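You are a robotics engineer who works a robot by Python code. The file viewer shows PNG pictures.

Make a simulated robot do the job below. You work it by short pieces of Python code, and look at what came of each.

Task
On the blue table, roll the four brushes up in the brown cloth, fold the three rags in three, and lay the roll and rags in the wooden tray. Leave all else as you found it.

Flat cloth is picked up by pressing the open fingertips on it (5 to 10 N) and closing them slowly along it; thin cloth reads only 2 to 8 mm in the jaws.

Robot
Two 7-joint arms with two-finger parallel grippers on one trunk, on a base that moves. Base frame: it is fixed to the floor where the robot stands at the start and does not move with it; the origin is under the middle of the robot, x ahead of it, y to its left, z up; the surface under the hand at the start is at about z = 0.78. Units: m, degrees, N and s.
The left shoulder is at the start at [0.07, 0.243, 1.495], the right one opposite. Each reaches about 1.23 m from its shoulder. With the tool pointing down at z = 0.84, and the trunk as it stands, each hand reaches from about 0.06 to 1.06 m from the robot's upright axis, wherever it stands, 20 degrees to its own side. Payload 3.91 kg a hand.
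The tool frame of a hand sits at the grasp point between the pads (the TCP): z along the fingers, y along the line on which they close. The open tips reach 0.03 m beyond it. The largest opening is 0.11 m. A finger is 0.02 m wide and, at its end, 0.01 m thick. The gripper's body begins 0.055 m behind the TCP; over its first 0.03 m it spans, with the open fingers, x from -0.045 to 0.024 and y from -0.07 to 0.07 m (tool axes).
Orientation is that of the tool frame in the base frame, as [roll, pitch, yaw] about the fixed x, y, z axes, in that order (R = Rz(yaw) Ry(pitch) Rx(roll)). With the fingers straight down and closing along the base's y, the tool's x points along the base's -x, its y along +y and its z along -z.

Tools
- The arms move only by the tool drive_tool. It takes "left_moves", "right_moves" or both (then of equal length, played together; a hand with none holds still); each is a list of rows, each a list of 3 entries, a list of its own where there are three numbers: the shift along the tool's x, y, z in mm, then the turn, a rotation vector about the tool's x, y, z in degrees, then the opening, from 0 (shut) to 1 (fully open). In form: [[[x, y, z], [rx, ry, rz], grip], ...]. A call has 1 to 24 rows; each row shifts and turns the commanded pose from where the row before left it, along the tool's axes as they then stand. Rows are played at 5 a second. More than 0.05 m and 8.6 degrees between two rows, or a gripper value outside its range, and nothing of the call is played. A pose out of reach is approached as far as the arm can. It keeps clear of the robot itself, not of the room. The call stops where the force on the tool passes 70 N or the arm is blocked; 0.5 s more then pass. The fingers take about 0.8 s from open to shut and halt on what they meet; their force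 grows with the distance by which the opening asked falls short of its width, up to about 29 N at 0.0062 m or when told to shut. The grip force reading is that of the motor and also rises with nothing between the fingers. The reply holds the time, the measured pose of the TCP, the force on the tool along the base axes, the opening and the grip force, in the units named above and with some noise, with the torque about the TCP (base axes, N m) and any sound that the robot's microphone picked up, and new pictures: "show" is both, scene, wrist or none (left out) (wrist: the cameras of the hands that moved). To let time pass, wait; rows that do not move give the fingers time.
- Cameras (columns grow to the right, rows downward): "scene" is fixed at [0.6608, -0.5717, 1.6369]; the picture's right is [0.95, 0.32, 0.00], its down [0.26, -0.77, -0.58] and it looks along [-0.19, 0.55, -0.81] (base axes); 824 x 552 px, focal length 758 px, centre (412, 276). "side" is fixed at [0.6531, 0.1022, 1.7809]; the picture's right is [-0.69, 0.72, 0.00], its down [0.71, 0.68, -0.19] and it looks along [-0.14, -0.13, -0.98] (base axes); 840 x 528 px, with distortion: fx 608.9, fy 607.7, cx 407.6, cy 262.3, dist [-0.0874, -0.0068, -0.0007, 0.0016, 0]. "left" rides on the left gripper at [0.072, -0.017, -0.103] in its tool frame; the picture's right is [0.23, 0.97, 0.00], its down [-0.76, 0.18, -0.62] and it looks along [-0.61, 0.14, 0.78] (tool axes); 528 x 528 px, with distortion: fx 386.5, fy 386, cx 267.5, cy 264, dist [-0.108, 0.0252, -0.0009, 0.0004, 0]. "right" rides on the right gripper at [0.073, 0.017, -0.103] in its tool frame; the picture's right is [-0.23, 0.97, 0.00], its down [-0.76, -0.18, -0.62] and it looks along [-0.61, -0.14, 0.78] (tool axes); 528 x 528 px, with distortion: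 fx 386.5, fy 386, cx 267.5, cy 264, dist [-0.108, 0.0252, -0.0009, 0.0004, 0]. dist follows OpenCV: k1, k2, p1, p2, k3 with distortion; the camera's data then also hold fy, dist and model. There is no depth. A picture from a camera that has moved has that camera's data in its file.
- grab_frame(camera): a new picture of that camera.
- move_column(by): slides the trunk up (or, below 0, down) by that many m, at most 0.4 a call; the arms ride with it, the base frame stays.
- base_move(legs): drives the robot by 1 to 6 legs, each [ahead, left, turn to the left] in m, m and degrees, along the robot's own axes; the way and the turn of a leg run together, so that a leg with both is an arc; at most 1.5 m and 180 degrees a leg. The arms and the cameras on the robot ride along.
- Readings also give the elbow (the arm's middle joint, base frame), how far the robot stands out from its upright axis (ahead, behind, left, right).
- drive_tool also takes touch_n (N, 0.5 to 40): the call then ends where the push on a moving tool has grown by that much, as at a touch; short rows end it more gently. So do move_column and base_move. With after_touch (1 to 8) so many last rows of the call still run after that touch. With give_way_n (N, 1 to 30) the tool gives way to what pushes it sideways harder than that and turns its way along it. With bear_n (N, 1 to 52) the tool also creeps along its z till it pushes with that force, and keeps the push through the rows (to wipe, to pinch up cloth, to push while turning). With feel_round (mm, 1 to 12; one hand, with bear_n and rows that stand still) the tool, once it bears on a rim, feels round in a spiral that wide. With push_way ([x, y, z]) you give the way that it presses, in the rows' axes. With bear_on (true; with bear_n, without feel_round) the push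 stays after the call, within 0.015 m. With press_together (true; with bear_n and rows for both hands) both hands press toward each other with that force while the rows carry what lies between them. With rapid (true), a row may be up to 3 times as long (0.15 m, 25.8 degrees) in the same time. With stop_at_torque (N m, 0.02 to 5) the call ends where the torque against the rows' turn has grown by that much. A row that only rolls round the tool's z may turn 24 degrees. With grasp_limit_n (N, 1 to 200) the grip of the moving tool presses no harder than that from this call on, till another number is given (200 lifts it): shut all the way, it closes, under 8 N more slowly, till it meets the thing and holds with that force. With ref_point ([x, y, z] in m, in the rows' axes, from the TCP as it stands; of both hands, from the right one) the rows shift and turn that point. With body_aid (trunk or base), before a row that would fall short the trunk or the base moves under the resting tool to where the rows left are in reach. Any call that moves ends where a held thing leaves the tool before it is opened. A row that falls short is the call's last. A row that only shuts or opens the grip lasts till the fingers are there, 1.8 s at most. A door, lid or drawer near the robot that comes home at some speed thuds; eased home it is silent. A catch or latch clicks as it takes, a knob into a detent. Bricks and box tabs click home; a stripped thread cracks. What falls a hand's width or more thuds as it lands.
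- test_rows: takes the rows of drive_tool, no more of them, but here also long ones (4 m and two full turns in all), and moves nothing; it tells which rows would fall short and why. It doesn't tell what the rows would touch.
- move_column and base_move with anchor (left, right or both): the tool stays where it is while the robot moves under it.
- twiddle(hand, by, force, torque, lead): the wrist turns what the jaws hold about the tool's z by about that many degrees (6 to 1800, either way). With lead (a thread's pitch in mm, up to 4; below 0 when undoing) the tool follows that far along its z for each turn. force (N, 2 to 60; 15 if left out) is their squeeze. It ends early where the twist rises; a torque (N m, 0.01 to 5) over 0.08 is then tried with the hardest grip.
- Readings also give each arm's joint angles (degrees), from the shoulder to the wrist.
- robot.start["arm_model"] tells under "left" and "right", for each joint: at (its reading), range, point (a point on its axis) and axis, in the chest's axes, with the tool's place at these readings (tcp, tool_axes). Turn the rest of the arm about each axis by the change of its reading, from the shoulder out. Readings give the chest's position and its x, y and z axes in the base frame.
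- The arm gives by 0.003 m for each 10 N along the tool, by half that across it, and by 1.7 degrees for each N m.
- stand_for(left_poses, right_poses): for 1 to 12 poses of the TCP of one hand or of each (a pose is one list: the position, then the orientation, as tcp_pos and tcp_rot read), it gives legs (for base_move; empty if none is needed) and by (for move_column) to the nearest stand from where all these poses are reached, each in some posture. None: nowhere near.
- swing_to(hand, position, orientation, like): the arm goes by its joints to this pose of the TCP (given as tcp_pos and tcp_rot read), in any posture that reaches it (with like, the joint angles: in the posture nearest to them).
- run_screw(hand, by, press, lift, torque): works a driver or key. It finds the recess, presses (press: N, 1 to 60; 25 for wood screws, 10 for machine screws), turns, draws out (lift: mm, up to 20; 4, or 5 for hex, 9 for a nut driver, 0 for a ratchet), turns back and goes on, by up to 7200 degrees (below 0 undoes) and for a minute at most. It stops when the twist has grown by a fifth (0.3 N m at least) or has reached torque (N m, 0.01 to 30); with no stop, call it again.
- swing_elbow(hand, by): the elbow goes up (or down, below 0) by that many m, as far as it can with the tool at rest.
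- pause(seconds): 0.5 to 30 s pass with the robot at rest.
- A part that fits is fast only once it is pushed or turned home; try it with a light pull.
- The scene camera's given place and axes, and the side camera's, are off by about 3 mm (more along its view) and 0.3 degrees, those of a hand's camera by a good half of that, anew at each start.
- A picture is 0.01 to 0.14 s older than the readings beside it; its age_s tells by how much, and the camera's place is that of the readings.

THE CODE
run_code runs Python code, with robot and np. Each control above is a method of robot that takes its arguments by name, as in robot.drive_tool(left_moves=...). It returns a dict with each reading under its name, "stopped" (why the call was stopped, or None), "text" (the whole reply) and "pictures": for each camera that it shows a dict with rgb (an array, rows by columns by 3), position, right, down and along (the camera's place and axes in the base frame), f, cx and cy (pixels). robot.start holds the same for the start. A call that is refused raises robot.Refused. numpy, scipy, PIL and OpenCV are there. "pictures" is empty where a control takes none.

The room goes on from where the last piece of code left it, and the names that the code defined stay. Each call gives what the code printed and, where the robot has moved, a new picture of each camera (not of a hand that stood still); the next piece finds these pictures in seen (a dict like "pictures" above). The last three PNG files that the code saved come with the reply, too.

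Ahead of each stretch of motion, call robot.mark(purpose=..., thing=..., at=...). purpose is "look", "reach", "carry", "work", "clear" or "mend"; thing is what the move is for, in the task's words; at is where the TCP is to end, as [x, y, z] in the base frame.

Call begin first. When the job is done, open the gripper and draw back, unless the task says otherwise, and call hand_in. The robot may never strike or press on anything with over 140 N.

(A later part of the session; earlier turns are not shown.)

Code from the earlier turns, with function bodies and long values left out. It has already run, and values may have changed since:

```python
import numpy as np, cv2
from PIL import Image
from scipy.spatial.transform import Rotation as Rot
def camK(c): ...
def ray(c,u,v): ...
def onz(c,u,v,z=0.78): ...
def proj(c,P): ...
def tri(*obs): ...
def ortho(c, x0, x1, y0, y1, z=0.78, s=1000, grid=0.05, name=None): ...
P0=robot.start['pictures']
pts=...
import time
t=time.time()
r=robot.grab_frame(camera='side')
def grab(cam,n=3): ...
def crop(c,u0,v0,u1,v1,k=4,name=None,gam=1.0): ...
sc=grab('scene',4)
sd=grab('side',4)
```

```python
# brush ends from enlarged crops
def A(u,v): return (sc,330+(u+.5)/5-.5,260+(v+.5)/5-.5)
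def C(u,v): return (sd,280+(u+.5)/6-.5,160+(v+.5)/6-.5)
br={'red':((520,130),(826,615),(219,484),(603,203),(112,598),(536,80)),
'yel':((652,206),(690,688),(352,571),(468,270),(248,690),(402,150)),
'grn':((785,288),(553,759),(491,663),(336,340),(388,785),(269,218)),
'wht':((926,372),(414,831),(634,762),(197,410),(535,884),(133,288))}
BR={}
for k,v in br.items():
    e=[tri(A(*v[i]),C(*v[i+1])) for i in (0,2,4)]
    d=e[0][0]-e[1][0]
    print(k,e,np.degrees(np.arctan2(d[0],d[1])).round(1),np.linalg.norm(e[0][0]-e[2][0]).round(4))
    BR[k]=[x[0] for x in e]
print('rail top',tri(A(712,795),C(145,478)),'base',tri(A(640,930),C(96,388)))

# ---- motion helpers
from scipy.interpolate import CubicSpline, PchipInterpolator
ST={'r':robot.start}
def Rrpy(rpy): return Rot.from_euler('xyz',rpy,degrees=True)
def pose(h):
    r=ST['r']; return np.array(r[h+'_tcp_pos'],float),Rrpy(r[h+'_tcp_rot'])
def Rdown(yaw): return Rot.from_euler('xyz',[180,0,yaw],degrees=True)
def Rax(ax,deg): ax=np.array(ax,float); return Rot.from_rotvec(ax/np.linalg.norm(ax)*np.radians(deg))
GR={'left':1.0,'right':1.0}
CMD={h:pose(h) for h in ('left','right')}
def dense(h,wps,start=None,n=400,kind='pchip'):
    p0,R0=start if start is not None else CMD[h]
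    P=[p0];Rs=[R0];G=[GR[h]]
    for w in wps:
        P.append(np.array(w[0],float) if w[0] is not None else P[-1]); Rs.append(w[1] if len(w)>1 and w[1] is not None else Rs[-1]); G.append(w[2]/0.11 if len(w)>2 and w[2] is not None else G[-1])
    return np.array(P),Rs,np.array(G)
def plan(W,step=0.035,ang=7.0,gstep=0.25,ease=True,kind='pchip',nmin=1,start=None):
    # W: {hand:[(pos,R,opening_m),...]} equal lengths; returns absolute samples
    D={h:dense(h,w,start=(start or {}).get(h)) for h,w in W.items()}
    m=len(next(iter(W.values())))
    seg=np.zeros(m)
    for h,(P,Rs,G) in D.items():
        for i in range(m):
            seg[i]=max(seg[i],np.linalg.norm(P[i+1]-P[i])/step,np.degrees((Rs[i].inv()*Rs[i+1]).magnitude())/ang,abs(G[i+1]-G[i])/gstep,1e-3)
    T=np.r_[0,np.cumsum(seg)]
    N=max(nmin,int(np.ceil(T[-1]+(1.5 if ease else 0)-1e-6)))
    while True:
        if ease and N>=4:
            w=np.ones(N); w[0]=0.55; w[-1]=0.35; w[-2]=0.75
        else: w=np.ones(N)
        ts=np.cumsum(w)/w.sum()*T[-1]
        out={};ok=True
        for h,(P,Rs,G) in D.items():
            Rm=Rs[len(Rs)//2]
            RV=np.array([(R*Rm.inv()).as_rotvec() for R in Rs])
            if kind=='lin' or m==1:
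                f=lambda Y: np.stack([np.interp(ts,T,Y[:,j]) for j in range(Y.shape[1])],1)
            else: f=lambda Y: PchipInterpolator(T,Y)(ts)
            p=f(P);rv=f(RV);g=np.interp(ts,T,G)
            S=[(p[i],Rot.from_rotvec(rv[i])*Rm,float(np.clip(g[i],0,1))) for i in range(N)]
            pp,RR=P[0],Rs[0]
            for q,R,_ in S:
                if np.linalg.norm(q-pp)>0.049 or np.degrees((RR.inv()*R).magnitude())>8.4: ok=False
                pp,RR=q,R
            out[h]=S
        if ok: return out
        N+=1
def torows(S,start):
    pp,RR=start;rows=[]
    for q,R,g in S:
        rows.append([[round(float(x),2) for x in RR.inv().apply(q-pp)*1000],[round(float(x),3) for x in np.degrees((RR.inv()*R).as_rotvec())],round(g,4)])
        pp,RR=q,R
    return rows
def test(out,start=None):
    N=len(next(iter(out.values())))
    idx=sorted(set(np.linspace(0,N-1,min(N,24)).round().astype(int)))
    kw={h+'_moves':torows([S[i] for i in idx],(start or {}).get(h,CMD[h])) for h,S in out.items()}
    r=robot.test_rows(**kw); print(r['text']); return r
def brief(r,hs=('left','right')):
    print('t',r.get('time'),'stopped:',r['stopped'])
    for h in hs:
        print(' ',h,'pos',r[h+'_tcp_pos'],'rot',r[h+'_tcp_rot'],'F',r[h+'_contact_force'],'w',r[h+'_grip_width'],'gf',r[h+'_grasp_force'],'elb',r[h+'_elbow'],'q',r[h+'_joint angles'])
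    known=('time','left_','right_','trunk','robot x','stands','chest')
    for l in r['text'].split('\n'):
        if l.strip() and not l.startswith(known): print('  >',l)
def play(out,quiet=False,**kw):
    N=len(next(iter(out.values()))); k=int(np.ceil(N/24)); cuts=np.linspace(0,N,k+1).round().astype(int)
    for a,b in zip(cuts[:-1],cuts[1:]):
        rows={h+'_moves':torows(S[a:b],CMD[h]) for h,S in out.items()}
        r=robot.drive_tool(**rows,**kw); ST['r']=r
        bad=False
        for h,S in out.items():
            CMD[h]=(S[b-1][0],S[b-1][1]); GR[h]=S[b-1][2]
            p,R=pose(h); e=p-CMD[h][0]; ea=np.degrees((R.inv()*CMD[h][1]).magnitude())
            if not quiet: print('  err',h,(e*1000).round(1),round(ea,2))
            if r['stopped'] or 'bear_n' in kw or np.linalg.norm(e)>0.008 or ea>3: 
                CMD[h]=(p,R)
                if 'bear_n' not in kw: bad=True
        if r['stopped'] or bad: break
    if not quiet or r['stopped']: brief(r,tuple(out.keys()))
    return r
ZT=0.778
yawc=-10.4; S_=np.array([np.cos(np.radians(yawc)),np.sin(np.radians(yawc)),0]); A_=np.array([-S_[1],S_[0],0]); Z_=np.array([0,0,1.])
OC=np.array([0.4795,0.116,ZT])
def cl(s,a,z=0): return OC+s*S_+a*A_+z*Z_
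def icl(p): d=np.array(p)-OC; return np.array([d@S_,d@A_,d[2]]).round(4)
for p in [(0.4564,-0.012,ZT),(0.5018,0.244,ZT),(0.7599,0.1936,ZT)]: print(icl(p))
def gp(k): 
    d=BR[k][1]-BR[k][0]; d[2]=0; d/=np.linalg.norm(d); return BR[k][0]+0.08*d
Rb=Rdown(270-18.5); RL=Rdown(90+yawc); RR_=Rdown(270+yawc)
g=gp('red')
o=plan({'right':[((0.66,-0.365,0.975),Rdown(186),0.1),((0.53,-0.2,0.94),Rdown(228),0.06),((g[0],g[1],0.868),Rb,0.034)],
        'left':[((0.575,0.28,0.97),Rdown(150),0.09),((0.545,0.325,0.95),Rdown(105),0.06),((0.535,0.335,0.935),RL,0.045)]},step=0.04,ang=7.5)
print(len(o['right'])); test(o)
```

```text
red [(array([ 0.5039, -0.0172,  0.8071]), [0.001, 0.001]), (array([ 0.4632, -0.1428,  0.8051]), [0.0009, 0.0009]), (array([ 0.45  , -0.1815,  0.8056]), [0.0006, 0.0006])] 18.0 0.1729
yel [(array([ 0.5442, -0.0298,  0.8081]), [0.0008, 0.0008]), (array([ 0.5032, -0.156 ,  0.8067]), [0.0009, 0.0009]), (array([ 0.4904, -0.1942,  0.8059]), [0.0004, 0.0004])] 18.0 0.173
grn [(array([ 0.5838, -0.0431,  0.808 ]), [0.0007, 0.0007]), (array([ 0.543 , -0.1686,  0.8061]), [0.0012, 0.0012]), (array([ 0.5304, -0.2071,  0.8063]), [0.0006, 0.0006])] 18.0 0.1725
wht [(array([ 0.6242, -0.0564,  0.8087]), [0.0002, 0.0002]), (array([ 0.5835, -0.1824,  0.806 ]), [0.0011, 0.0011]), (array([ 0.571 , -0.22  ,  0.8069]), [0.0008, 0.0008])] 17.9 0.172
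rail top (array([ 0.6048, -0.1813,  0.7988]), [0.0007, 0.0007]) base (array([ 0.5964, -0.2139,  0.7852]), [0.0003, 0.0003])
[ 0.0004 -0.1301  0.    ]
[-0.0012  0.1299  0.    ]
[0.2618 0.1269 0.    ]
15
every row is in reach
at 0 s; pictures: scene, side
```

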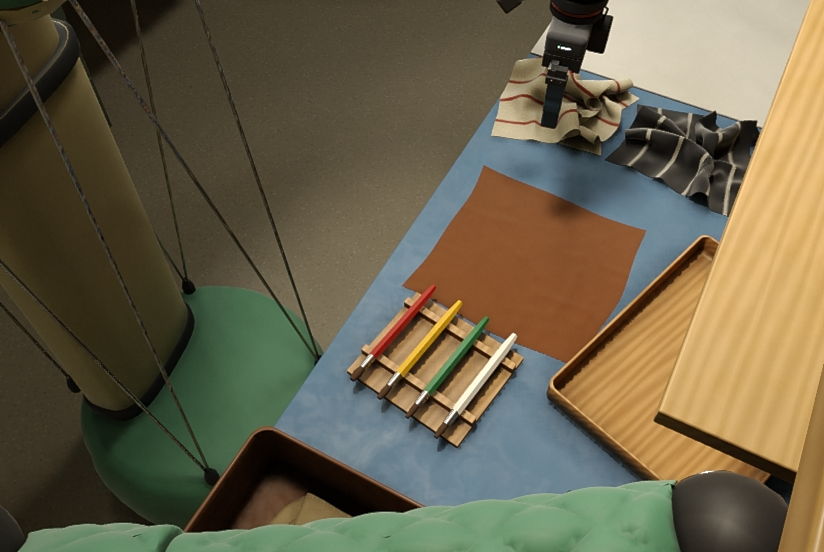

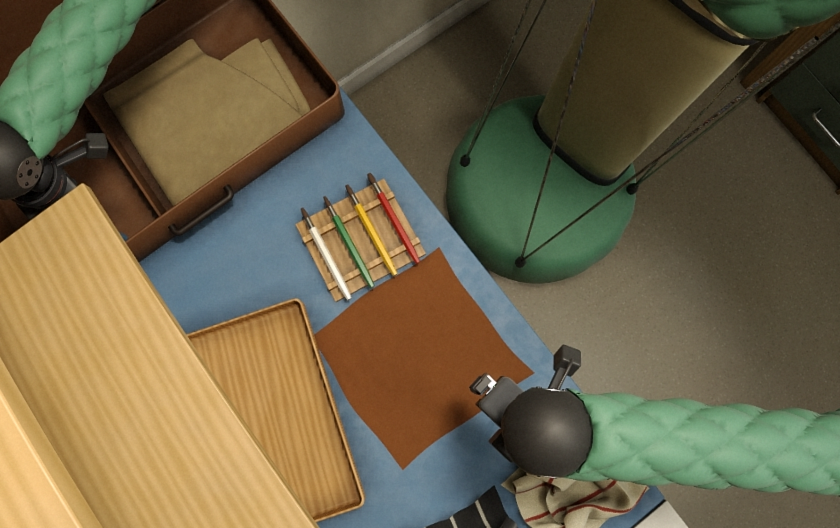

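```python
for uv in [(700/2,188/2),(800/2,122/2),(975/2,6/2)]: print('floor line',onz(sd,*uv,z=0).round(3))
for uv in [(1518/2,203/2),(1678/2,385/2),(1483/2,165/2)]: print('cabinet',onz(sd,*uv,z=0).round(3))
AM=robot.start['arm_model']
def chest():
    r=ST['r']; return np.array(r['chest position'],float),np.array(r['chest axes'],float).T
def fk(h,q,ch=None):
    m=AM[h]; R=np.eye(3); t=np.zeros(3); pts=[];axs=[]
    for i in range(7):
        p=np.array(m['point'][i]); a=np.array(m['axis'][i]); a=a/np.linalg.norm(a)
        pts.append(R@p+t); axs.append(R@a)
        Ri=Rot.from_rotvec(a*np.radians(q[i]-m['at'][i])).as_matrix()
        t=R@(p-Ri@p)+t; R=R@Ri
    tcp=R@np.array(m['tcp'])+t; Rt=R@np.array(m['tool_axes']).T
    c,Rc=ch if ch is not None else chest()
    return Rc@tcp+c,Rc@Rt,np.array(pts)@Rc.T+c,np.array(axs)@Rc.T
def ik(h,p,R,q0,ch=None,it=60):
    q=np.array(q0,float); rg=np.array(AM[h]['range'])
    for _ in range(it):
        t,Rt,pts,axs=fk(h,q,ch)
        e=np.r_[p-t,0.3*(R*Rot.from_matrix(Rt).inv()).as_rotvec()]
        if np.linalg.norm(e)<1e-4: break
        J=np.vstack([np.cross(axs,t-pts).T,0.3*axs.T])
        dq=np.degrees(J.T@np.linalg.solve(J@J.T+1e-4*np.eye(6),e)); dq*=min(1,10/np.abs(dq).max())
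        q=np.clip(q+dq,rg[:,0],rg[:,1])
    return q,np.linalg.norm(e)
def sim(out,every=3):
    for h,S in out.items():
        q=ST['r'][h+'_joint angles']
        for i,(p,R,g) in enumerate(S):
            q,e=ik(h,p,R,q)
            if i%every==0 or i==len(S)-1:
                t,Rt,pts,_=fk(h,q); print(h,i,'elb',pts[3].round(3),'wr',pts[5].round(3),'q',q.round(0),round(e,4))
print(fk('right',AM['right']['at'])[0],fk('left',AM['left']['at'])[0])
sim(o)
```

```text
floor line [ 0.134 -0.645  0.   ]
floor line [-0.059 -0.61   0.   ]
floor line [-0.414 -0.549  0.   ]
cabinet [-0.776  0.325  0.   ]
cabinet [-0.716  0.708  0.   ]
cabinet [-0.789  0.242  0.   ]
[ 0.7900144  -0.38850036  0.98976554] [0.5887808  0.23380048 0.9872996 ]
right 0 elb [ 0.309 -0.56   1.126] wr [ 0.777 -0.388  1.172] q [ 29.  38. -30.  90.  46. -98.  23.] 0.0
right 3 elb [ 0.232 -0.6    1.121] wr [ 0.674 -0.37   1.166] q [ 19.  43. -29. 104.  47. -98.  26.] 0.0
right 6 elb [ 0.199 -0.612  1.119] wr [ 0.6   -0.314  1.155] q [ 14.  45. -33. 114.  46. -97.  20.] 0.0
right 9 elb [ 0.207 -0.59   1.102] wr [ 0.54  -0.218  1.135] q [ 16.  43. -44. 119.  42. -97.   7.] 0.0
right 12 elb [ 0.221 -0.548  1.073] wr [ 0.493 -0.128  1.086] q [ 17.  38. -55. 118.  35. -95.  -5.] 0.0
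right 14 elb [ 0.227 -0.526  1.061] wr [ 0.479 -0.093  1.058] q [ 18.  35. -59. 116.  33. -93.  -9.] 0.0
left 0 elb [0.262 0.615 1.151] wr [0.594 0.241 1.17 ] q [ 26.  46. -49. 116.  49. -95.  48.] 0.0
left 3 elb [0.248 0.651 1.186] wr [0.578 0.275 1.162] q [ 26.  52. -52. 117.  52. -90.  26.] 0.0
left 6 elb [0.236 0.677 1.216] wr [0.562 0.302 1.152] q [ 27.  57. -55. 118.  53. -85.   4.] 0.0
left 9 elb [0.227 0.694 1.24 ] wr [0.547 0.322 1.142] q [ 28.  60. -59. 118.  54. -81. -18.] 0.0
left 12 elb [0.224 0.703 1.254] wr [0.538 0.333 1.13 ] q [ 29.  62. -62. 118.  54. -78. -39.] 0.0
left 14 elb [0.225 0.705 1.258] wr [0.535 0.335 1.125] q [ 30.  62. -64. 118.  54. -77. -47.] 0.0
at 0 s; pictures: none, as the robot has not moved
```

```python
a=ortho(sc,-1.0,0.9,-0.9,2.2,z=0.0,s=330,grid=0.2); b=ortho(sd,-1.0,0.9,-0.9,2.2,z=0.0,s=330,grid=0.2)
Image.fromarray(np.vstack([a,b])).save('a.png')
U_=np.array([np.cos(np.radians(-9.3)),np.sin(np.radians(-9.3)),0]); V_=np.array([-U_[1],U_[0],0])
def tb(u,v,z=0): return u*U_+v*V_+(ZT+z)*Z_
def itb(p): p=np.array(p,float); return np.array([p@U_,p@V_,p[2]-ZT]).round(4)
print(itb(ST['r']['right_elbow']),itb(ST['r']['right_tcp_pos']),itb((0.7478,-0.3031,1.1568)),itb((0.134,-0.645,0)))
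```

```text
[ 0.4057 -0.497   0.352 ] [ 0.8502 -0.2546  0.2046] [ 0.787  -0.1783  0.3788] [ 0.2365 -0.6149 -0.778 ]
at 0 s; pictures: a.png
```

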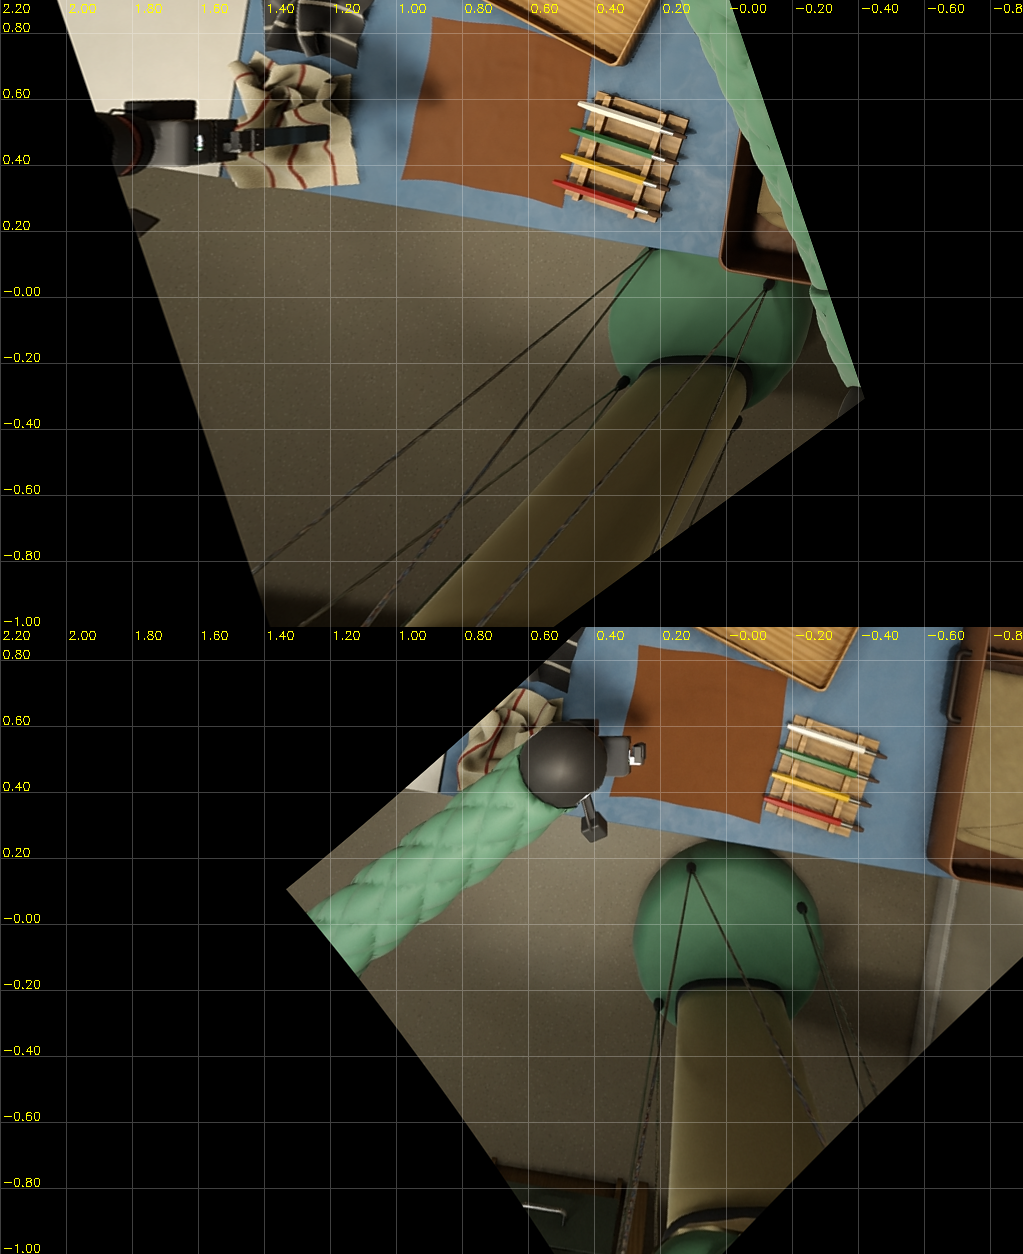

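```python
t=time.time()
robot.mark(purpose='reach',thing='brushes',at=[0.798,-0.389,0.983])
r=robot.base_move(legs=[[0.025,0.268,-9.2]],anchor='right'); ST['r']=r
print(r['text']); print(time.time()-t)
CMD={h:pose(h) for h in ('left','right')}
```

```text
time: 5.9
left_tcp_pos: [0.67, 0.4031, 0.982]
left_tcp_rot: [180.0, -0.1, 171.2]
left_contact_force: [0.0, 0.0, 0.1]
left_moment: [-0.01, 0.01, -0.01]
left_grip_width: 0.11
left_grasp_force: 0.1
left_joint angles: [25.1, 45.9, -48.0, 117.1, 48.8, -96.1, 52.3]
left_elbow: [0.396, 0.828, 1.147]
right_tcp_pos: [0.8011, -0.3846, 0.9823]
right_tcp_rot: [-180.0, -0.3, -179.8]
right_contact_force: [-0.5, 0.0, -0.2]
right_moment: [0.01, -0.06, -0.01]
right_grip_width: 0.11
right_grasp_force: 0.0
right_joint angles: [35.8, 41.2, -29.8, 73.8, 48.9, -93.4, 1.1]
right_elbow: [0.292, -0.366, 1.174]
trunk travel left (down, up): [-0.94, 0.0]
robot x, y, heading: [0.046, 0.2639, -8.7]
stands out: [0.89, 0.27, 0.71, 0.68]
chest position: [0.0568, 0.2613, 1.4942]
chest axes: [[0.9882, -0.1529, -0.0082], [0.1529, 0.9882, 0.0005], [0.0081, -0.0017, 1.0]]
7.6410791873931885
at 6 s; pictures: scene, right, left, side
```

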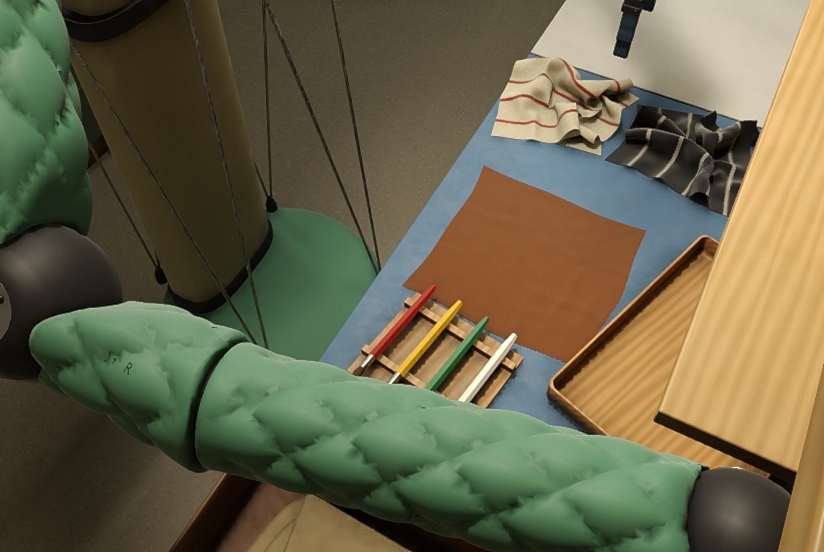

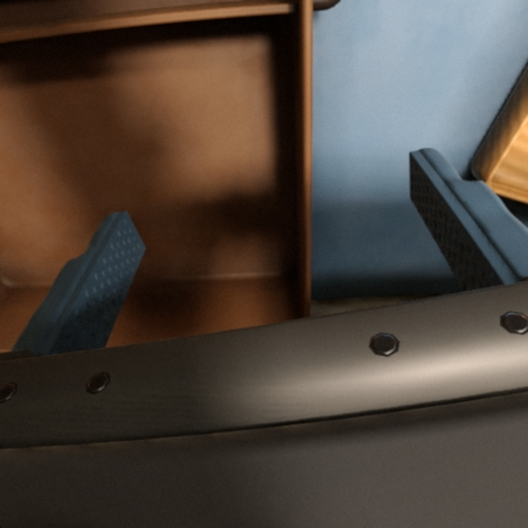

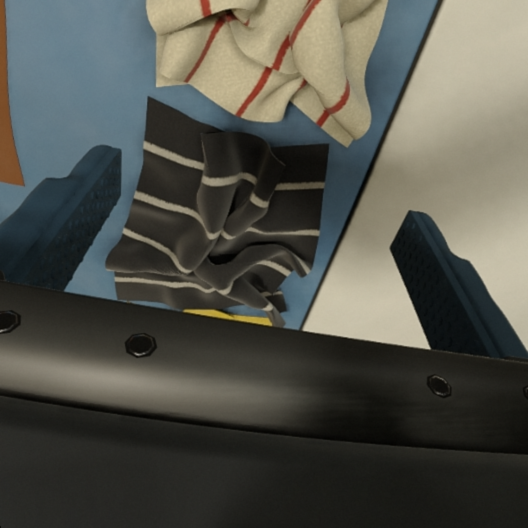

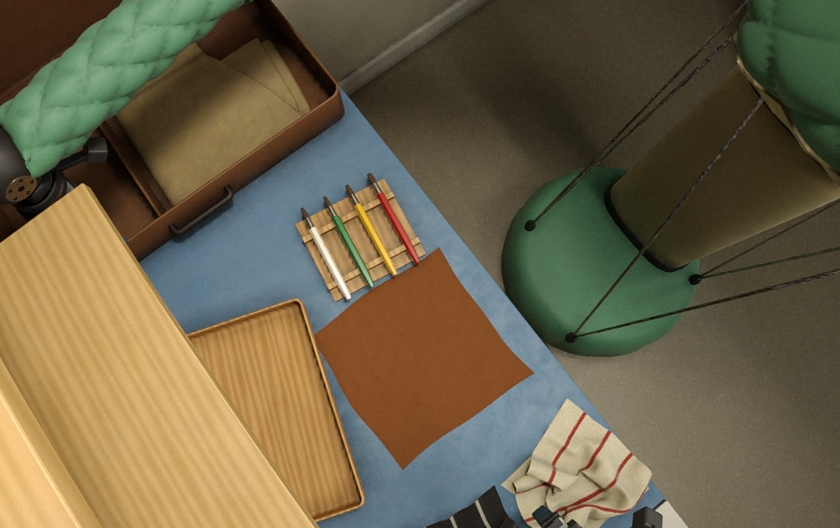

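```python
L1=grab('left',3); sc1=grab('scene',3); sd1=grab('side',3)
Rb=Rdown(252.0)
g=gp('red')
o=plan({'right':[((0.665,-0.365,0.975),Rdown(186),0.1),((0.53,-0.2,0.94),Rdown(228),0.06),((g[0],g[1],0.868),Rb,0.034)]},step=0.04,ang=7.5)
sim(o,5)
robot.mark(purpose='reach',thing='red brush',at=[g[0],g[1],0.831])
r=play(o)
c=grab('right',2)
def draw(c,pts,k=2,name='a.png',col=(0,255,255),gam=1.0):
    im=c['rgb']
    if gam!=1: im=(255*(im/255.)**gam).astype(np.uint8)
    im=cv2.resize(im,None,fx=k,fy=k,interpolation=cv2.INTER_CUBIC)
    if len(pts):
        for u,v in proj(c,np.array(pts)):
            if u>-1000: cv2.drawMarker(im,(int(round((u+.5)*k-.5)),int(round((v+.5)*k-.5))),col,cv2.MARKER_CROSS,9,1)
    if name: Image.fromarray(im).save(name)
    return im
def tips(h,w=None):
    p,R=pose(h); w=ST['r'][h+'_grip_width'] if w is None else w
    return [p+R.apply([x,s*w/2,0.03]) for x in(-0.01,0.01) for s in (-1,1)]
draw(c,[x for k in BR for x in BR[k]]+[gp(k) for k in BR]+tips('right'))
```

```text
right 0 elb [ 0.279 -0.371  1.17 ] wr [ 0.779 -0.384  1.172] q [ 34.  42. -29.  75.  49. -93.   1.] 0.0
right 5 elb [ 0.127 -0.428  1.184] wr [ 0.618 -0.334  1.159] q [ 15.  54. -26. 100.  55. -90.  -0.] 0.0
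right 10 elb [ 0.089 -0.43   1.182] wr [ 0.519 -0.181  1.122] q [  9.  56. -36. 117.  49. -86. -19.] 0.0
right 14 elb [ 0.092 -0.399  1.143] wr [ 0.479 -0.093  1.058] q [  8.  51. -46. 118.  40. -83. -31.] 0.0
  err right [-0.8  0.6  1.8] 0.3
t 10.6 stopped: None
  right pos [0.4784, -0.0927, 0.8698] rot [179.8, -0.1, -107.8] F [-1.1, -1.1, -1.9] w 0.0341 gf 0.1 elb [0.09, -0.402, 1.148] q [8.3, 51.9, -46.2, 118.7, 40.1, -83.6, -30.3]
  > right joints allow a turn about the tool's z of: [240.0, -160.0]
at 11 s; pictures: scene, right, side, a.png
```

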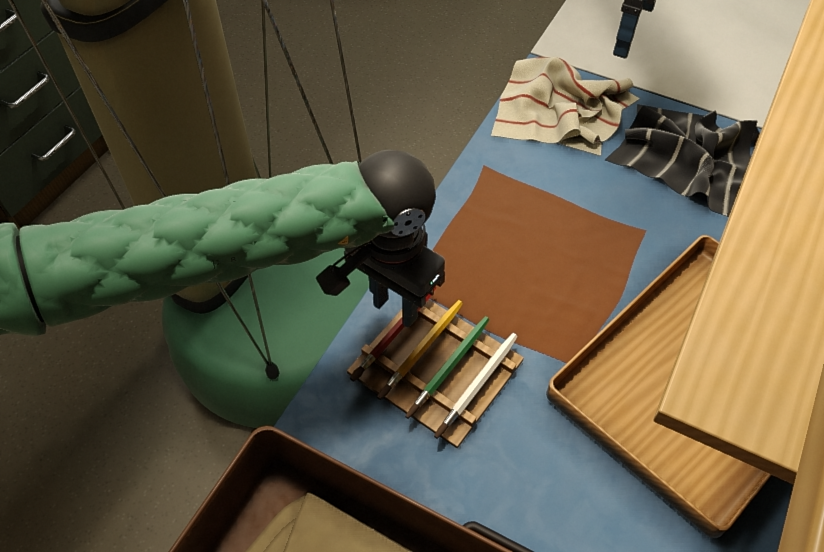

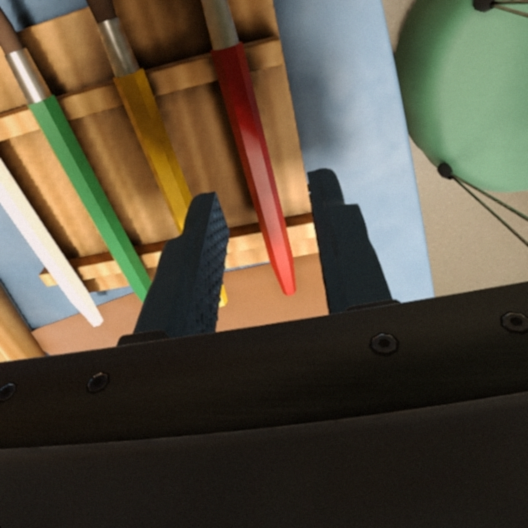

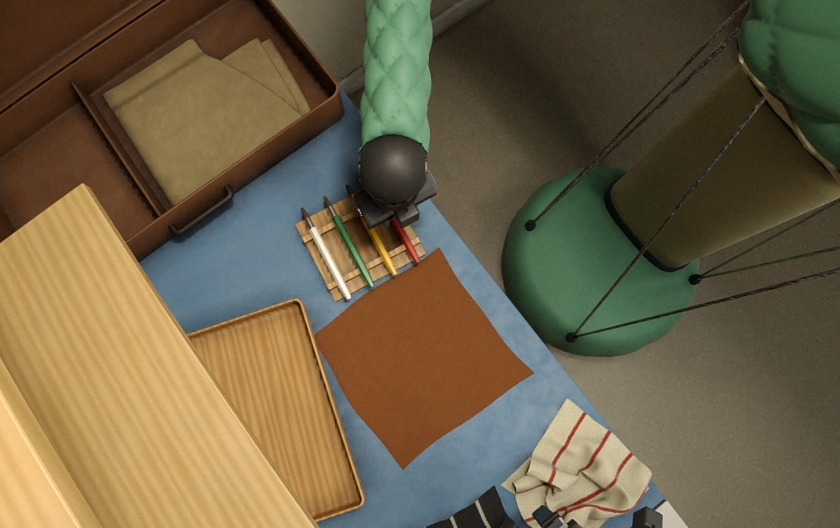

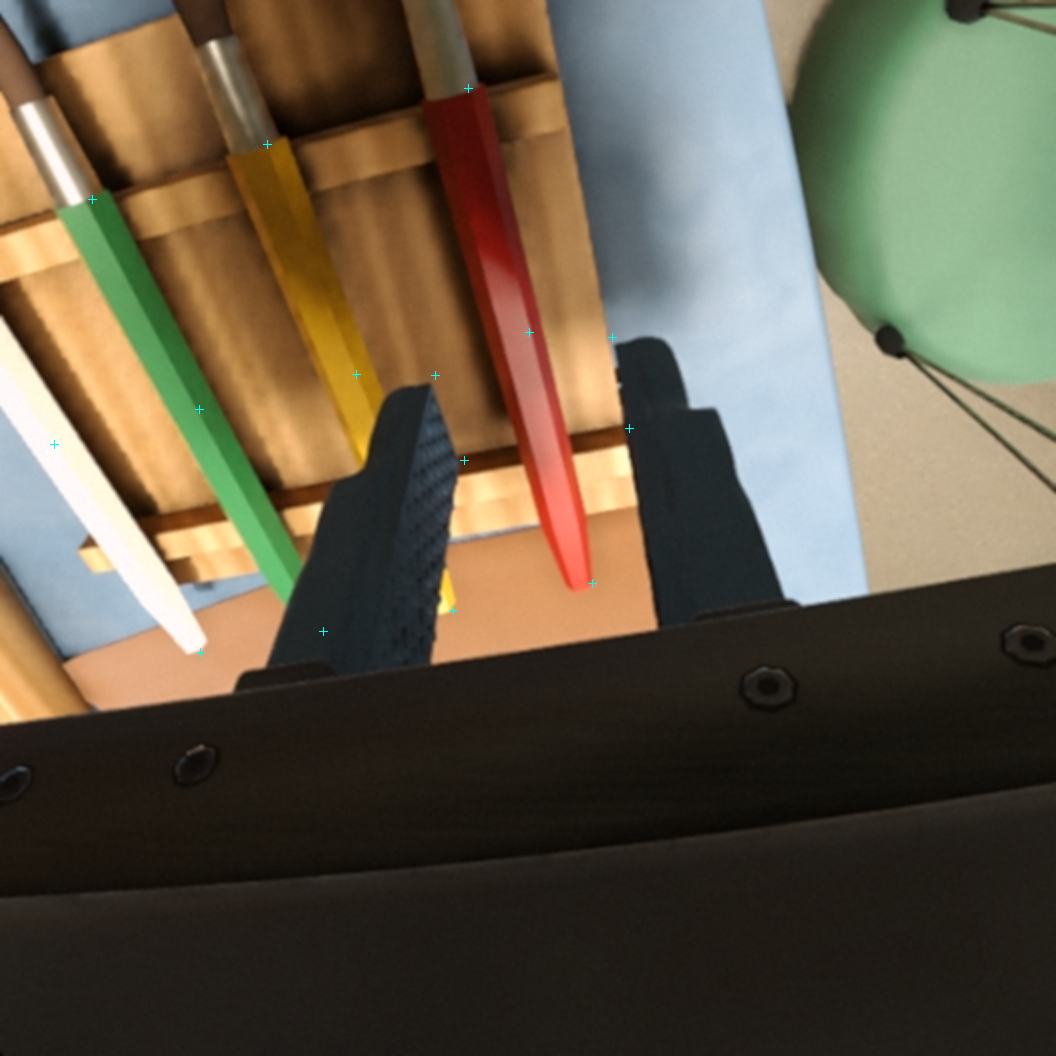

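```python
W0=c
def px(c,u,v,k=2): return (c,(u+.5)/k-.5,(v+.5)/k-.5)
obs={'red':((579,586),(455,94)),'yel':(None,(259,147)),'grn':(None,(84,201)),'wht':((196,649),None)}
ds=[]
for k,(e,j) in obs.items():
    for i,uv in enumerate((e,j)):
        if uv: 
            p=onz(*px(c,*uv),z=0.8045); d=p-BR[k][i]; ds.append(d); print(k,i,p.round(4),d.round(4), tri(px(c,*uv),A(*br[k][2*i]),C(*br[k][2*i+1])))
off=np.mean(ds,0); off[2]=0; print(off)
def sync(hs=('left','right')):
    for h in hs: CMD[h]=pose(h)
sync()
g=gp('red')+off
robot.mark(purpose='reach',thing='red brush',at=[g[0],g[1],0.830])
r=play(plan({'right':[((g[0],g[1],0.830),Rb,0.026)]},step=0.015))
r=play(plan({'right':[(None,None,0.0)]},ease=False,gstep=1),grasp_limit_n=12)
```

```text
red 0 [ 0.5087 -0.0161  0.8045] [ 0.0048  0.0011 -0.0026] (array([ 0.5052, -0.0182,  0.8085]), [0.0023, 0.0019, 0.0013])
red 1 [ 0.466  -0.1432  0.8045] [ 0.0028 -0.0004 -0.0006] (array([ 0.4643, -0.1431,  0.8069]), [0.0014, 0.0006, 0.0018])
yel 1 [ 0.5058 -0.1565  0.8045] [ 0.0026 -0.0005 -0.0022] (array([ 0.5037, -0.1563,  0.8081]), [0.0007, 0.0007, 0.0013])
grn 1 [ 0.5458 -0.1695  0.8045] [ 0.0028 -0.0009 -0.0016] (array([ 0.5433, -0.1689,  0.8075]), [0.0006, 0.0011, 0.0015])
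wht 0 [ 0.6291 -0.0554  0.8045] [ 0.0049  0.001  -0.0042] (array([ 0.6243, -0.0569,  0.8086]), [0.001, 0.0006, 0.0005])
[3.58531104e-03 6.31106056e-05 0.00000000e+00]
  err right [ 0.2 -0.1 -0.6] 0.4
t 12.3 stopped: None
  right pos [0.483, -0.0933, 0.8294] rot [-179.6, 0.0, -108.0] F [-1.0, -0.6, -1.9] w 0.0263 gf 0.2 elb [0.09, -0.39, 1.134] q [7.7, 50.1, -47.4, 114.4, 37.8, -80.2, -31.5]
  > right joints allow a turn about the tool's z of: [230.0, -160.0]
  err right [ 0.1 -0.2  0. ] 0.1
t 13.8 stopped: None
  right pos [0.4829, -0.0934, 0.83] rot [-179.9, 0.0, -108.0] F [-1.2, -0.7, -1.9] w 0.0122 gf 10.5 elb [0.09, -0.391, 1.134] q [7.8, 50.1, -47.4, 114.4, 38.1, -80.3, -31.6]
  > right joints allow a turn about the tool's z of: [230.0, -160.0]
at 14 s; pictures: scene, right, side
```

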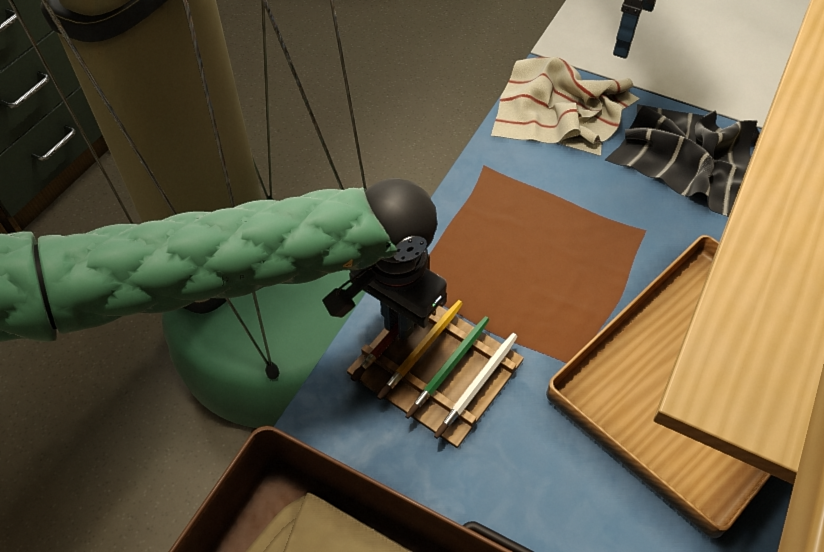

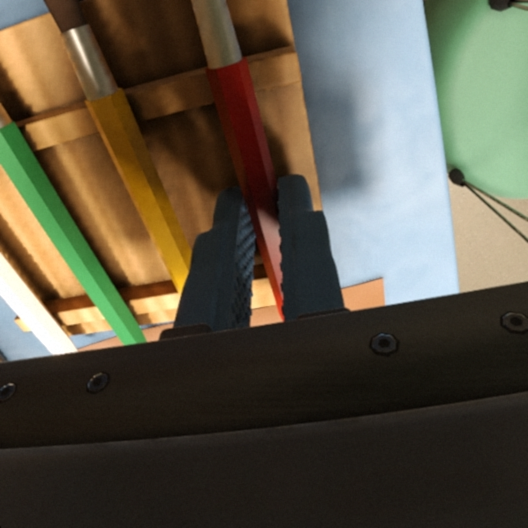

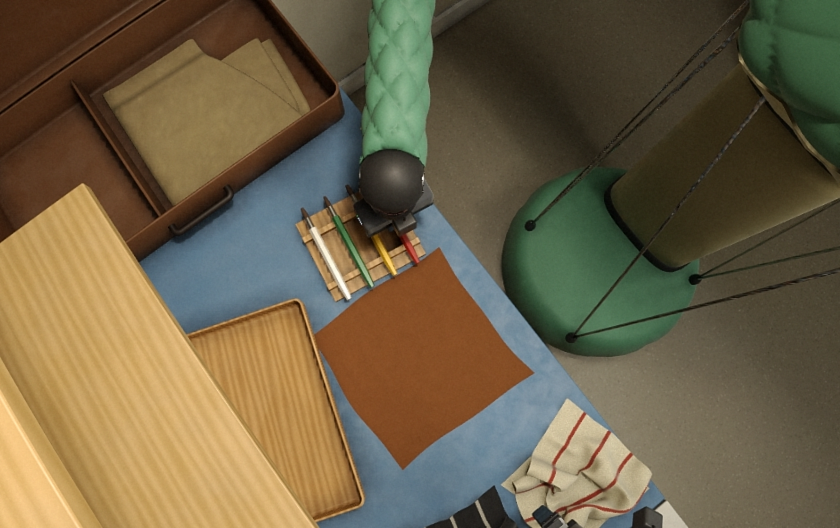

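```python
c=seen['right']
print(tri(px(W0,259,147),(c,104,94)), tri(px(W0,455,94),(c,227,64)))
p0=CMD['right'][0].copy()
tgt=cl(0.074,0.007); tgt[2]=0.823
robot.mark(purpose='carry',thing='red brush',at=[tgt[0],tgt[1],0.812])
r=play(plan({'right':[(p0+[0.002,0.006,0.025],None),((p0+tgt)/2*[1,1,0]+[0,0,0.868],Rdown(256)),(tgt+[-0.003,-0.01,0.022],RR_),(tgt,RR_)]},step=0.03))
r=play(plan({'right':[(tgt-[0,0,0.016],None)]},step=0.002,ease=False),touch_n=2.0)
```

```text
(array([ 0.5037, -0.1567,  0.8098]), [0.0003, 0.0003]) (array([ 0.4626, -0.1454,  0.8291]), [0.0004, 0.0004])
  err right [ 0.7 -0.4  0.2] 0.33
t 17.0 stopped: None
  right pos [0.5542, 0.1091, 0.8232] rot [-179.9, 0.1, -100.7] F [-1.0, -0.6, -1.7] w 0.0122 gf 10.6 elb [0.202, -0.253, 1.039] q [17.4, 30.1, -56.9, 107.3, 30.4, -90.7, -30.8]
  > right joints allow a turn about the tool's z of: [170.0, -190.0]
  err right [ 1.2 -0.1  3.9] 0.33
t 19.1 stopped: stopped in row 8 (right hand): the force on the tool changed by as much as was asked; the commanded pose now lies on the row's line, as far along as the tool got
  right pos [0.5547, 0.1094, 0.8109] rot [-179.9, 0.1, -100.7] F [-0.4, -0.4, 1.1] w 0.0122 gf 10.6 elb [0.201, -0.25, 1.037] q [17.2, 29.8, -57.2, 106.0, 30.1, -89.6, -31.1]
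  > right joints allow a turn about the tool's z of: [170.0, -190.0]
  > stopped in row 8 (right hand): the force on the tool changed by as much as was asked; the commanded pose now lies on the row's line, as far along as the tool got
at 19 s; pictures: scene, right, side
```

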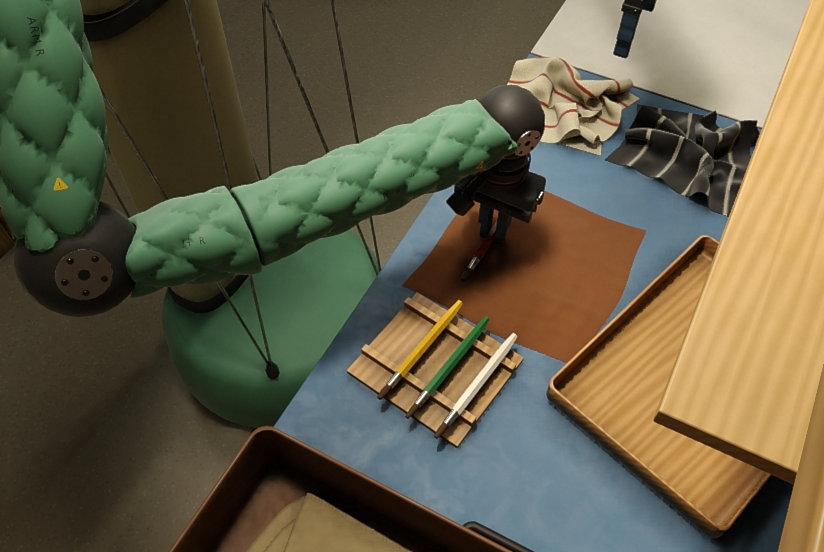

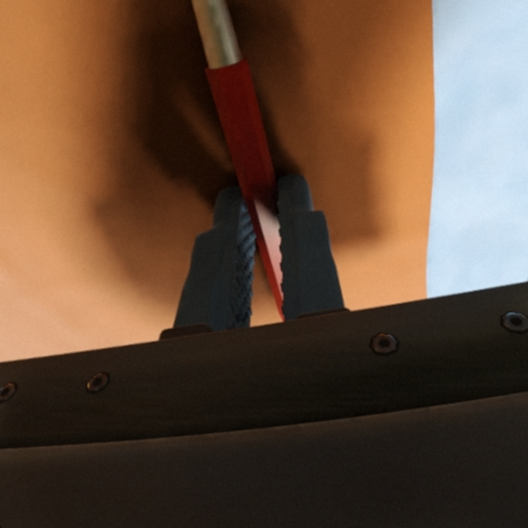

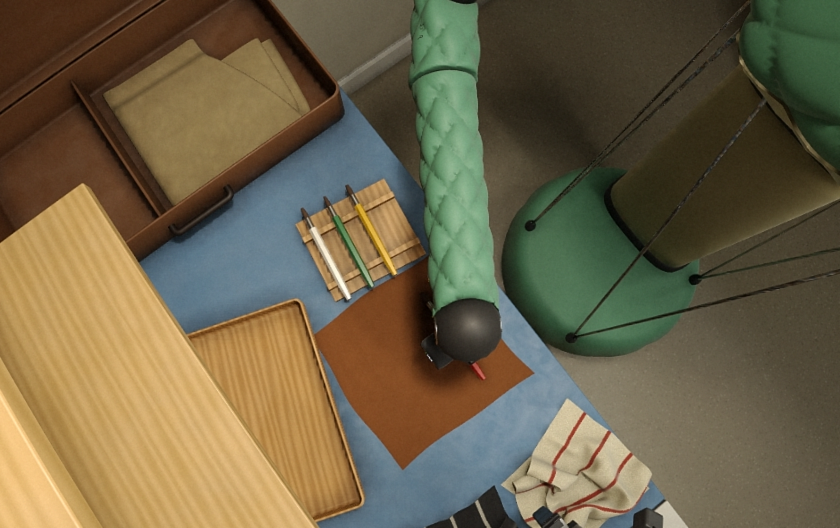

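```python
off=np.array([0.0022,-0.0004,0])
def fetch(k,purp=True):
    sync(('right',)); p0=CMD['right'][0].copy(); g=gp(k)+off
    robot.mark(purpose='clear',thing='brush',at=list(p0+[0,0,0.03]))
    play(plan({'right':[(p0+[0,0,0.0012],None,0.02)]},ease=False,nmin=2),quiet=True)
    robot.mark(purpose='reach',thing={'yel':'yellow','grn':'green','wht':'white'}[k]+' brush',at=[g[0],g[1],0.833])
    m=(p0+g)/2
    r=play(plan({'right':[(p0+[0,-0.003,0.028],None,0.022),((m[0],m[1],0.872),Rdown(256),0.028),((g[0],g[1]+0.003,0.858),Rb,0.028),((g[0],g[1],0.833),Rb,0.026)]},step=0.03))
    r=play(plan({'right':[(None,None,0.0)]},ease=False,gstep=1),grasp_limit_n=12)
    return r
r=fetch('yel')
```

```text
err right [ 0.3 -0.4 -0.1] 0.37
t 23.5 stopped: None
  right pos [0.522, -0.1067, 0.8329] rot [-179.9, -0.2, -107.7] F [0.0, -0.2, -0.1] w 0.0263 gf 0.0 elb [0.114, -0.386, 1.13] q [11.2, 48.8, -47.1, 110.9, 40.3, -81.1, -34.4]
  > right joints allow a turn about the tool's z of: [240.0, -150.0]
  err right [-0.2  0.1 -0.2] 0.17
t 24.8 stopped: None
  right pos [0.5215, -0.1062, 0.8328] rot [179.9, -0.1, -108.1] F [0.1, -0.2, -0.2] w 0.0122 gf 10.4 elb [0.114, -0.386, 1.13] q [11.2, 48.7, -47.0, 110.9, 40.5, -81.3, -34.1]
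  > right joints allow a turn about the tool's z of: [240.0, -150.0]
at 25 s; pictures: scene, right, side
```

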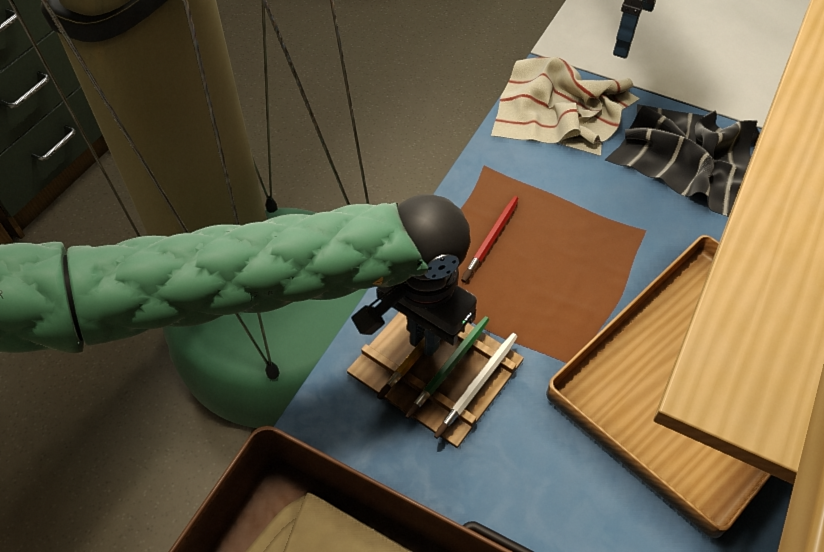

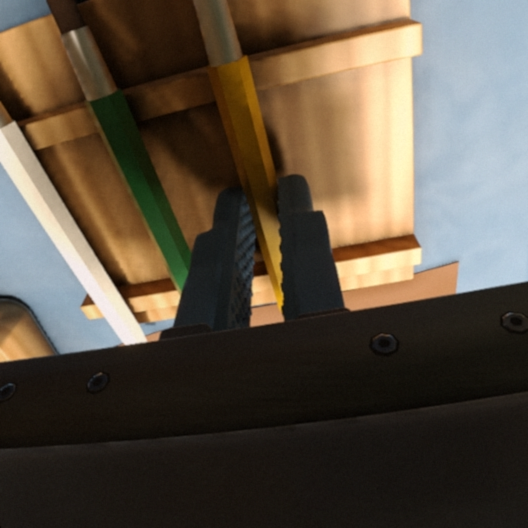

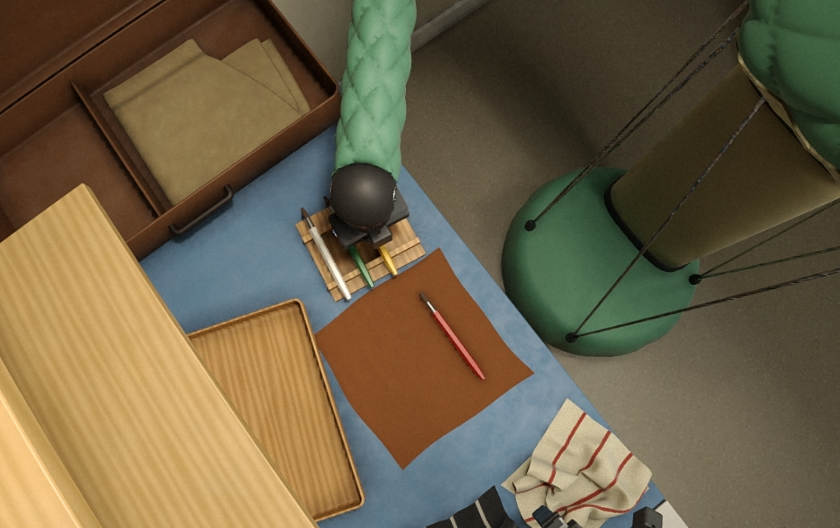

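```python
s1,s2=seen['scene'],seen['side']
print(tri((s1,517,197.5),(s2,483.5,378)), tri((s1,465.5,280),(s2,421.5,294.5)))
print(icl(tri((s1,517,197.5),(s2,483.5,378))[0]),icl(tri((s1,465.5,280),(s2,421.5,294.5))[0]))
def carry(name,s,z):
    sync(('right',)); p0=CMD['right'][0].copy()
    tgt=cl(s,0.007); tgt[2]=z
    robot.mark(purpose='carry',thing=name+' brush',at=list(tgt))
    return play(plan({'right':[(p0+[0.002,0.006,0.025],None),((p0+tgt)/2*[1,1,0]+[0,0,0.87],Rdown(256)),(tgt+[-0.002,-0.008,0.022],RR_),(tgt,RR_)]},step=0.028))
r=carry('yellow',0.0885,0.8235)
```

```text
(array([0.5672, 0.1888, 0.786 ]), [0.0005, 0.0005]) (array([0.5365, 0.0226, 0.7822]), [0.0005, 0.0005])
[0.0731 0.0874 0.008 ] [ 0.0729 -0.0816  0.0042]
  err right [-0.5 -0.4  0.9] 0.41
t 28.0 stopped: None
  right pos [0.5673, 0.1065, 0.8244] rot [-179.6, 0.1, -100.4] F [0.3, -0.4, -0.3] w 0.0122 gf 9.9 elb [0.211, -0.253, 1.042] q [18.6, 29.9, -57.0, 106.4, 31.1, -90.4, -31.4]
  > right joints allow a turn about the tool's z of: [170.0, -190.0]
at 28 s; pictures: scene, right, side
```

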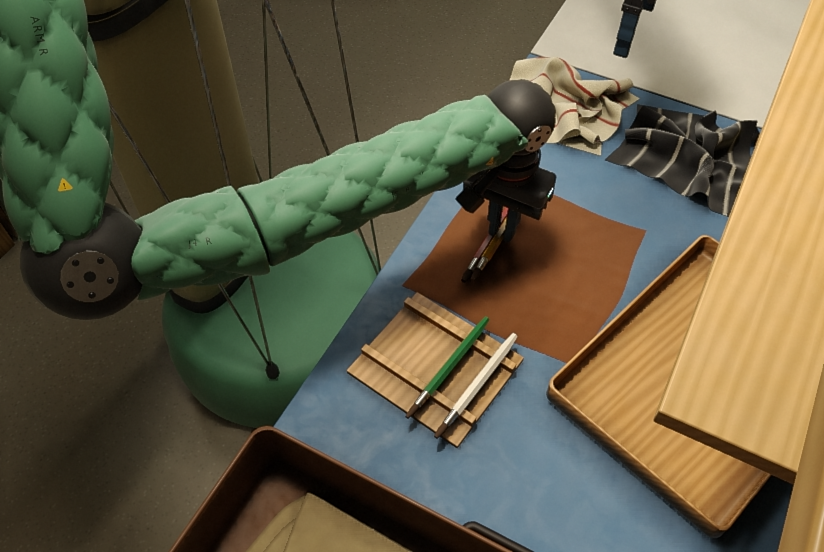

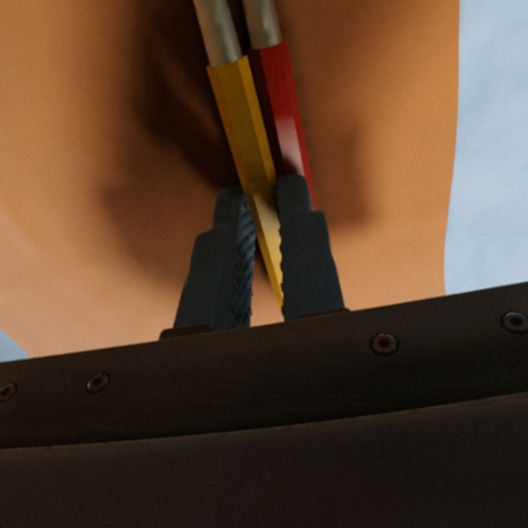

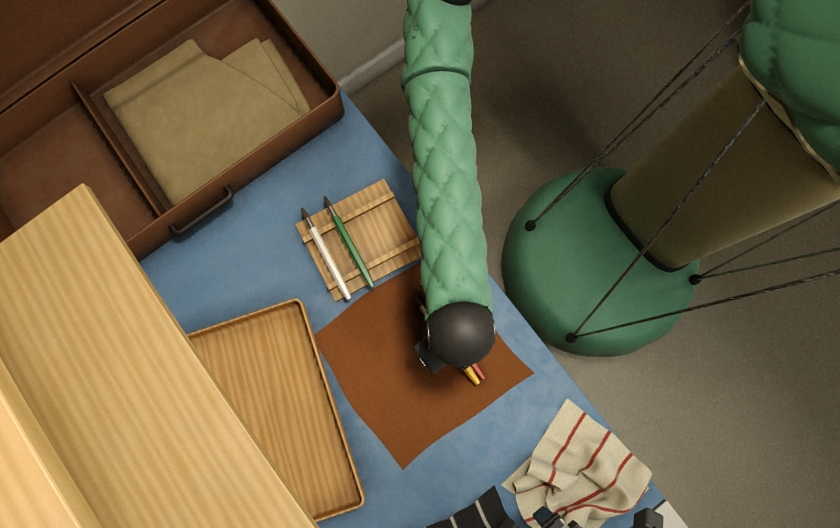

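```python
def fetch(k,up=0.0):
    sync(('right',)); p0=CMD['right'][0].copy(); g=gp(k)+off
    robot.mark(purpose='clear',thing='brush',at=list(p0+[0,0,0.03]))
    play(plan({'right':[(p0+[0,0,up],None,0.019)]},ease=False,nmin=2),quiet=True)
    robot.mark(purpose='reach',thing={'yel':'yellow','grn':'green','wht':'white'}[k]+' brush',at=[g[0],g[1],0.833])
    m=(p0+g)/2
    r=play(plan({'right':[(p0+[0,-0.003,0.022],None,0.022),((m[0],m[1],0.872),Rdown(256),0.028),((g[0],g[1]+0.003,0.858),Rb,0.028),((g[0],g[1],0.833),Rb,0.026)]},step=0.03))
    r=play(plan({'right':[(None,None,0.0)]},ease=False,gstep=1),grasp_limit_n=12)
    return r
r=fetch('grn')
def ocl(c,z=0.787,name=None,s0=-0.06,s1=0.32,a0=-0.19,a1=0.19,s=2400,grid=0.02,fr=None,gam=1.0):
    fr=fr or cl
    H=int(round((s1-s0)*s));W=int(round((a1-a0)*s))
    xs=s1-(np.arange(H)+.5)/s; ys=a1-(np.arange(W)+.5)/s
    X,Y=np.meshgrid(xs,ys,indexing='ij'); O=fr(0,0,0); E1=fr(1,0,0)-O; E2=fr(0,1,0)-O
    P=O+X.ravel()[:,None]*E1+Y.ravel()[:,None]*E2; P[:,2]=z
    uv=proj(c,P).astype(np.float32); src=c['rgb']
    if gam!=1: src=(255*(src/255.)**gam).astype(np.uint8)
    im=cv2.remap(src,uv[:,0].reshape(H,W),uv[:,1].reshape(H,W),cv2.INTER_CUBIC)
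    ov=im.copy(); gx=np.arange(np.ceil(s0/grid-1e-6)*grid,s1+1e-6,grid); gy=np.arange(np.ceil(a0/grid-1e-6)*grid,a1+1e-6,grid)
    for x in gx: r=int(round((s1-x)*s)); cv2.line(ov,(0,r),(W,r),(255,255,255),1)
    for y in gy: r=int(round((a1-y)*s)); cv2.line(ov,(r,0),(r,H),(255,255,255),1)
    im=cv2.addWeighted(im,0.82,ov,0.18,0)
    for x in gx: r=int(round((s1-x)*s)); cv2.putText(im,f'{x*100:.0f}',(2,r+4),0,0.45,(0,255,255),1)
    for y in gy: r=int(round((a1-y)*s)); cv2.putText(im,f'{y*100:.0f}',(r-8,12),0,0.45,(0,255,255),1)
    if name: Image.fromarray(im).save(name)
    return im
def both(z=0.787,name='a.png',n=2,cams=('scene','side'),**kw):
    global CS
    CS={k:grab(k,n) for k in cams}
    Image.fromarray(np.hstack([ocl(CS[k],z,**kw) for k in cams])).save(name)
both(s=2000)
```

```text
err right [ 0.7  0.2 -0.5] 0.46
t 32.4 stopped: None
  right pos [0.562, -0.1194, 0.8325] rot [179.8, -0.4, -107.9] F [0.1, 0.0, 0.1] w 0.0263 gf 0.1 elb [0.138, -0.376, 1.122] q [14.1, 46.7, -46.1, 106.5, 41.8, -82.4, -37.4]
  > right joints allow a turn about the tool's z of: [240.0, -150.0]
  err right [ 1.1 -0.1  0.1] 0.37
t 34.0 stopped: None
  right pos [0.5624, -0.1197, 0.8331] rot [179.7, -0.2, -107.9] F [0.0, -0.1, 0.0] w 0.0122 gf 10.8 elb [0.138, -0.376, 1.122] q [14.1, 46.7, -46.0, 106.5, 42.1, -82.2, -37.5]
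  > right joints allow a turn about the tool's z of: [240.0, -150.0]
at 34 s; pictures: scene, right, side, a.png
```

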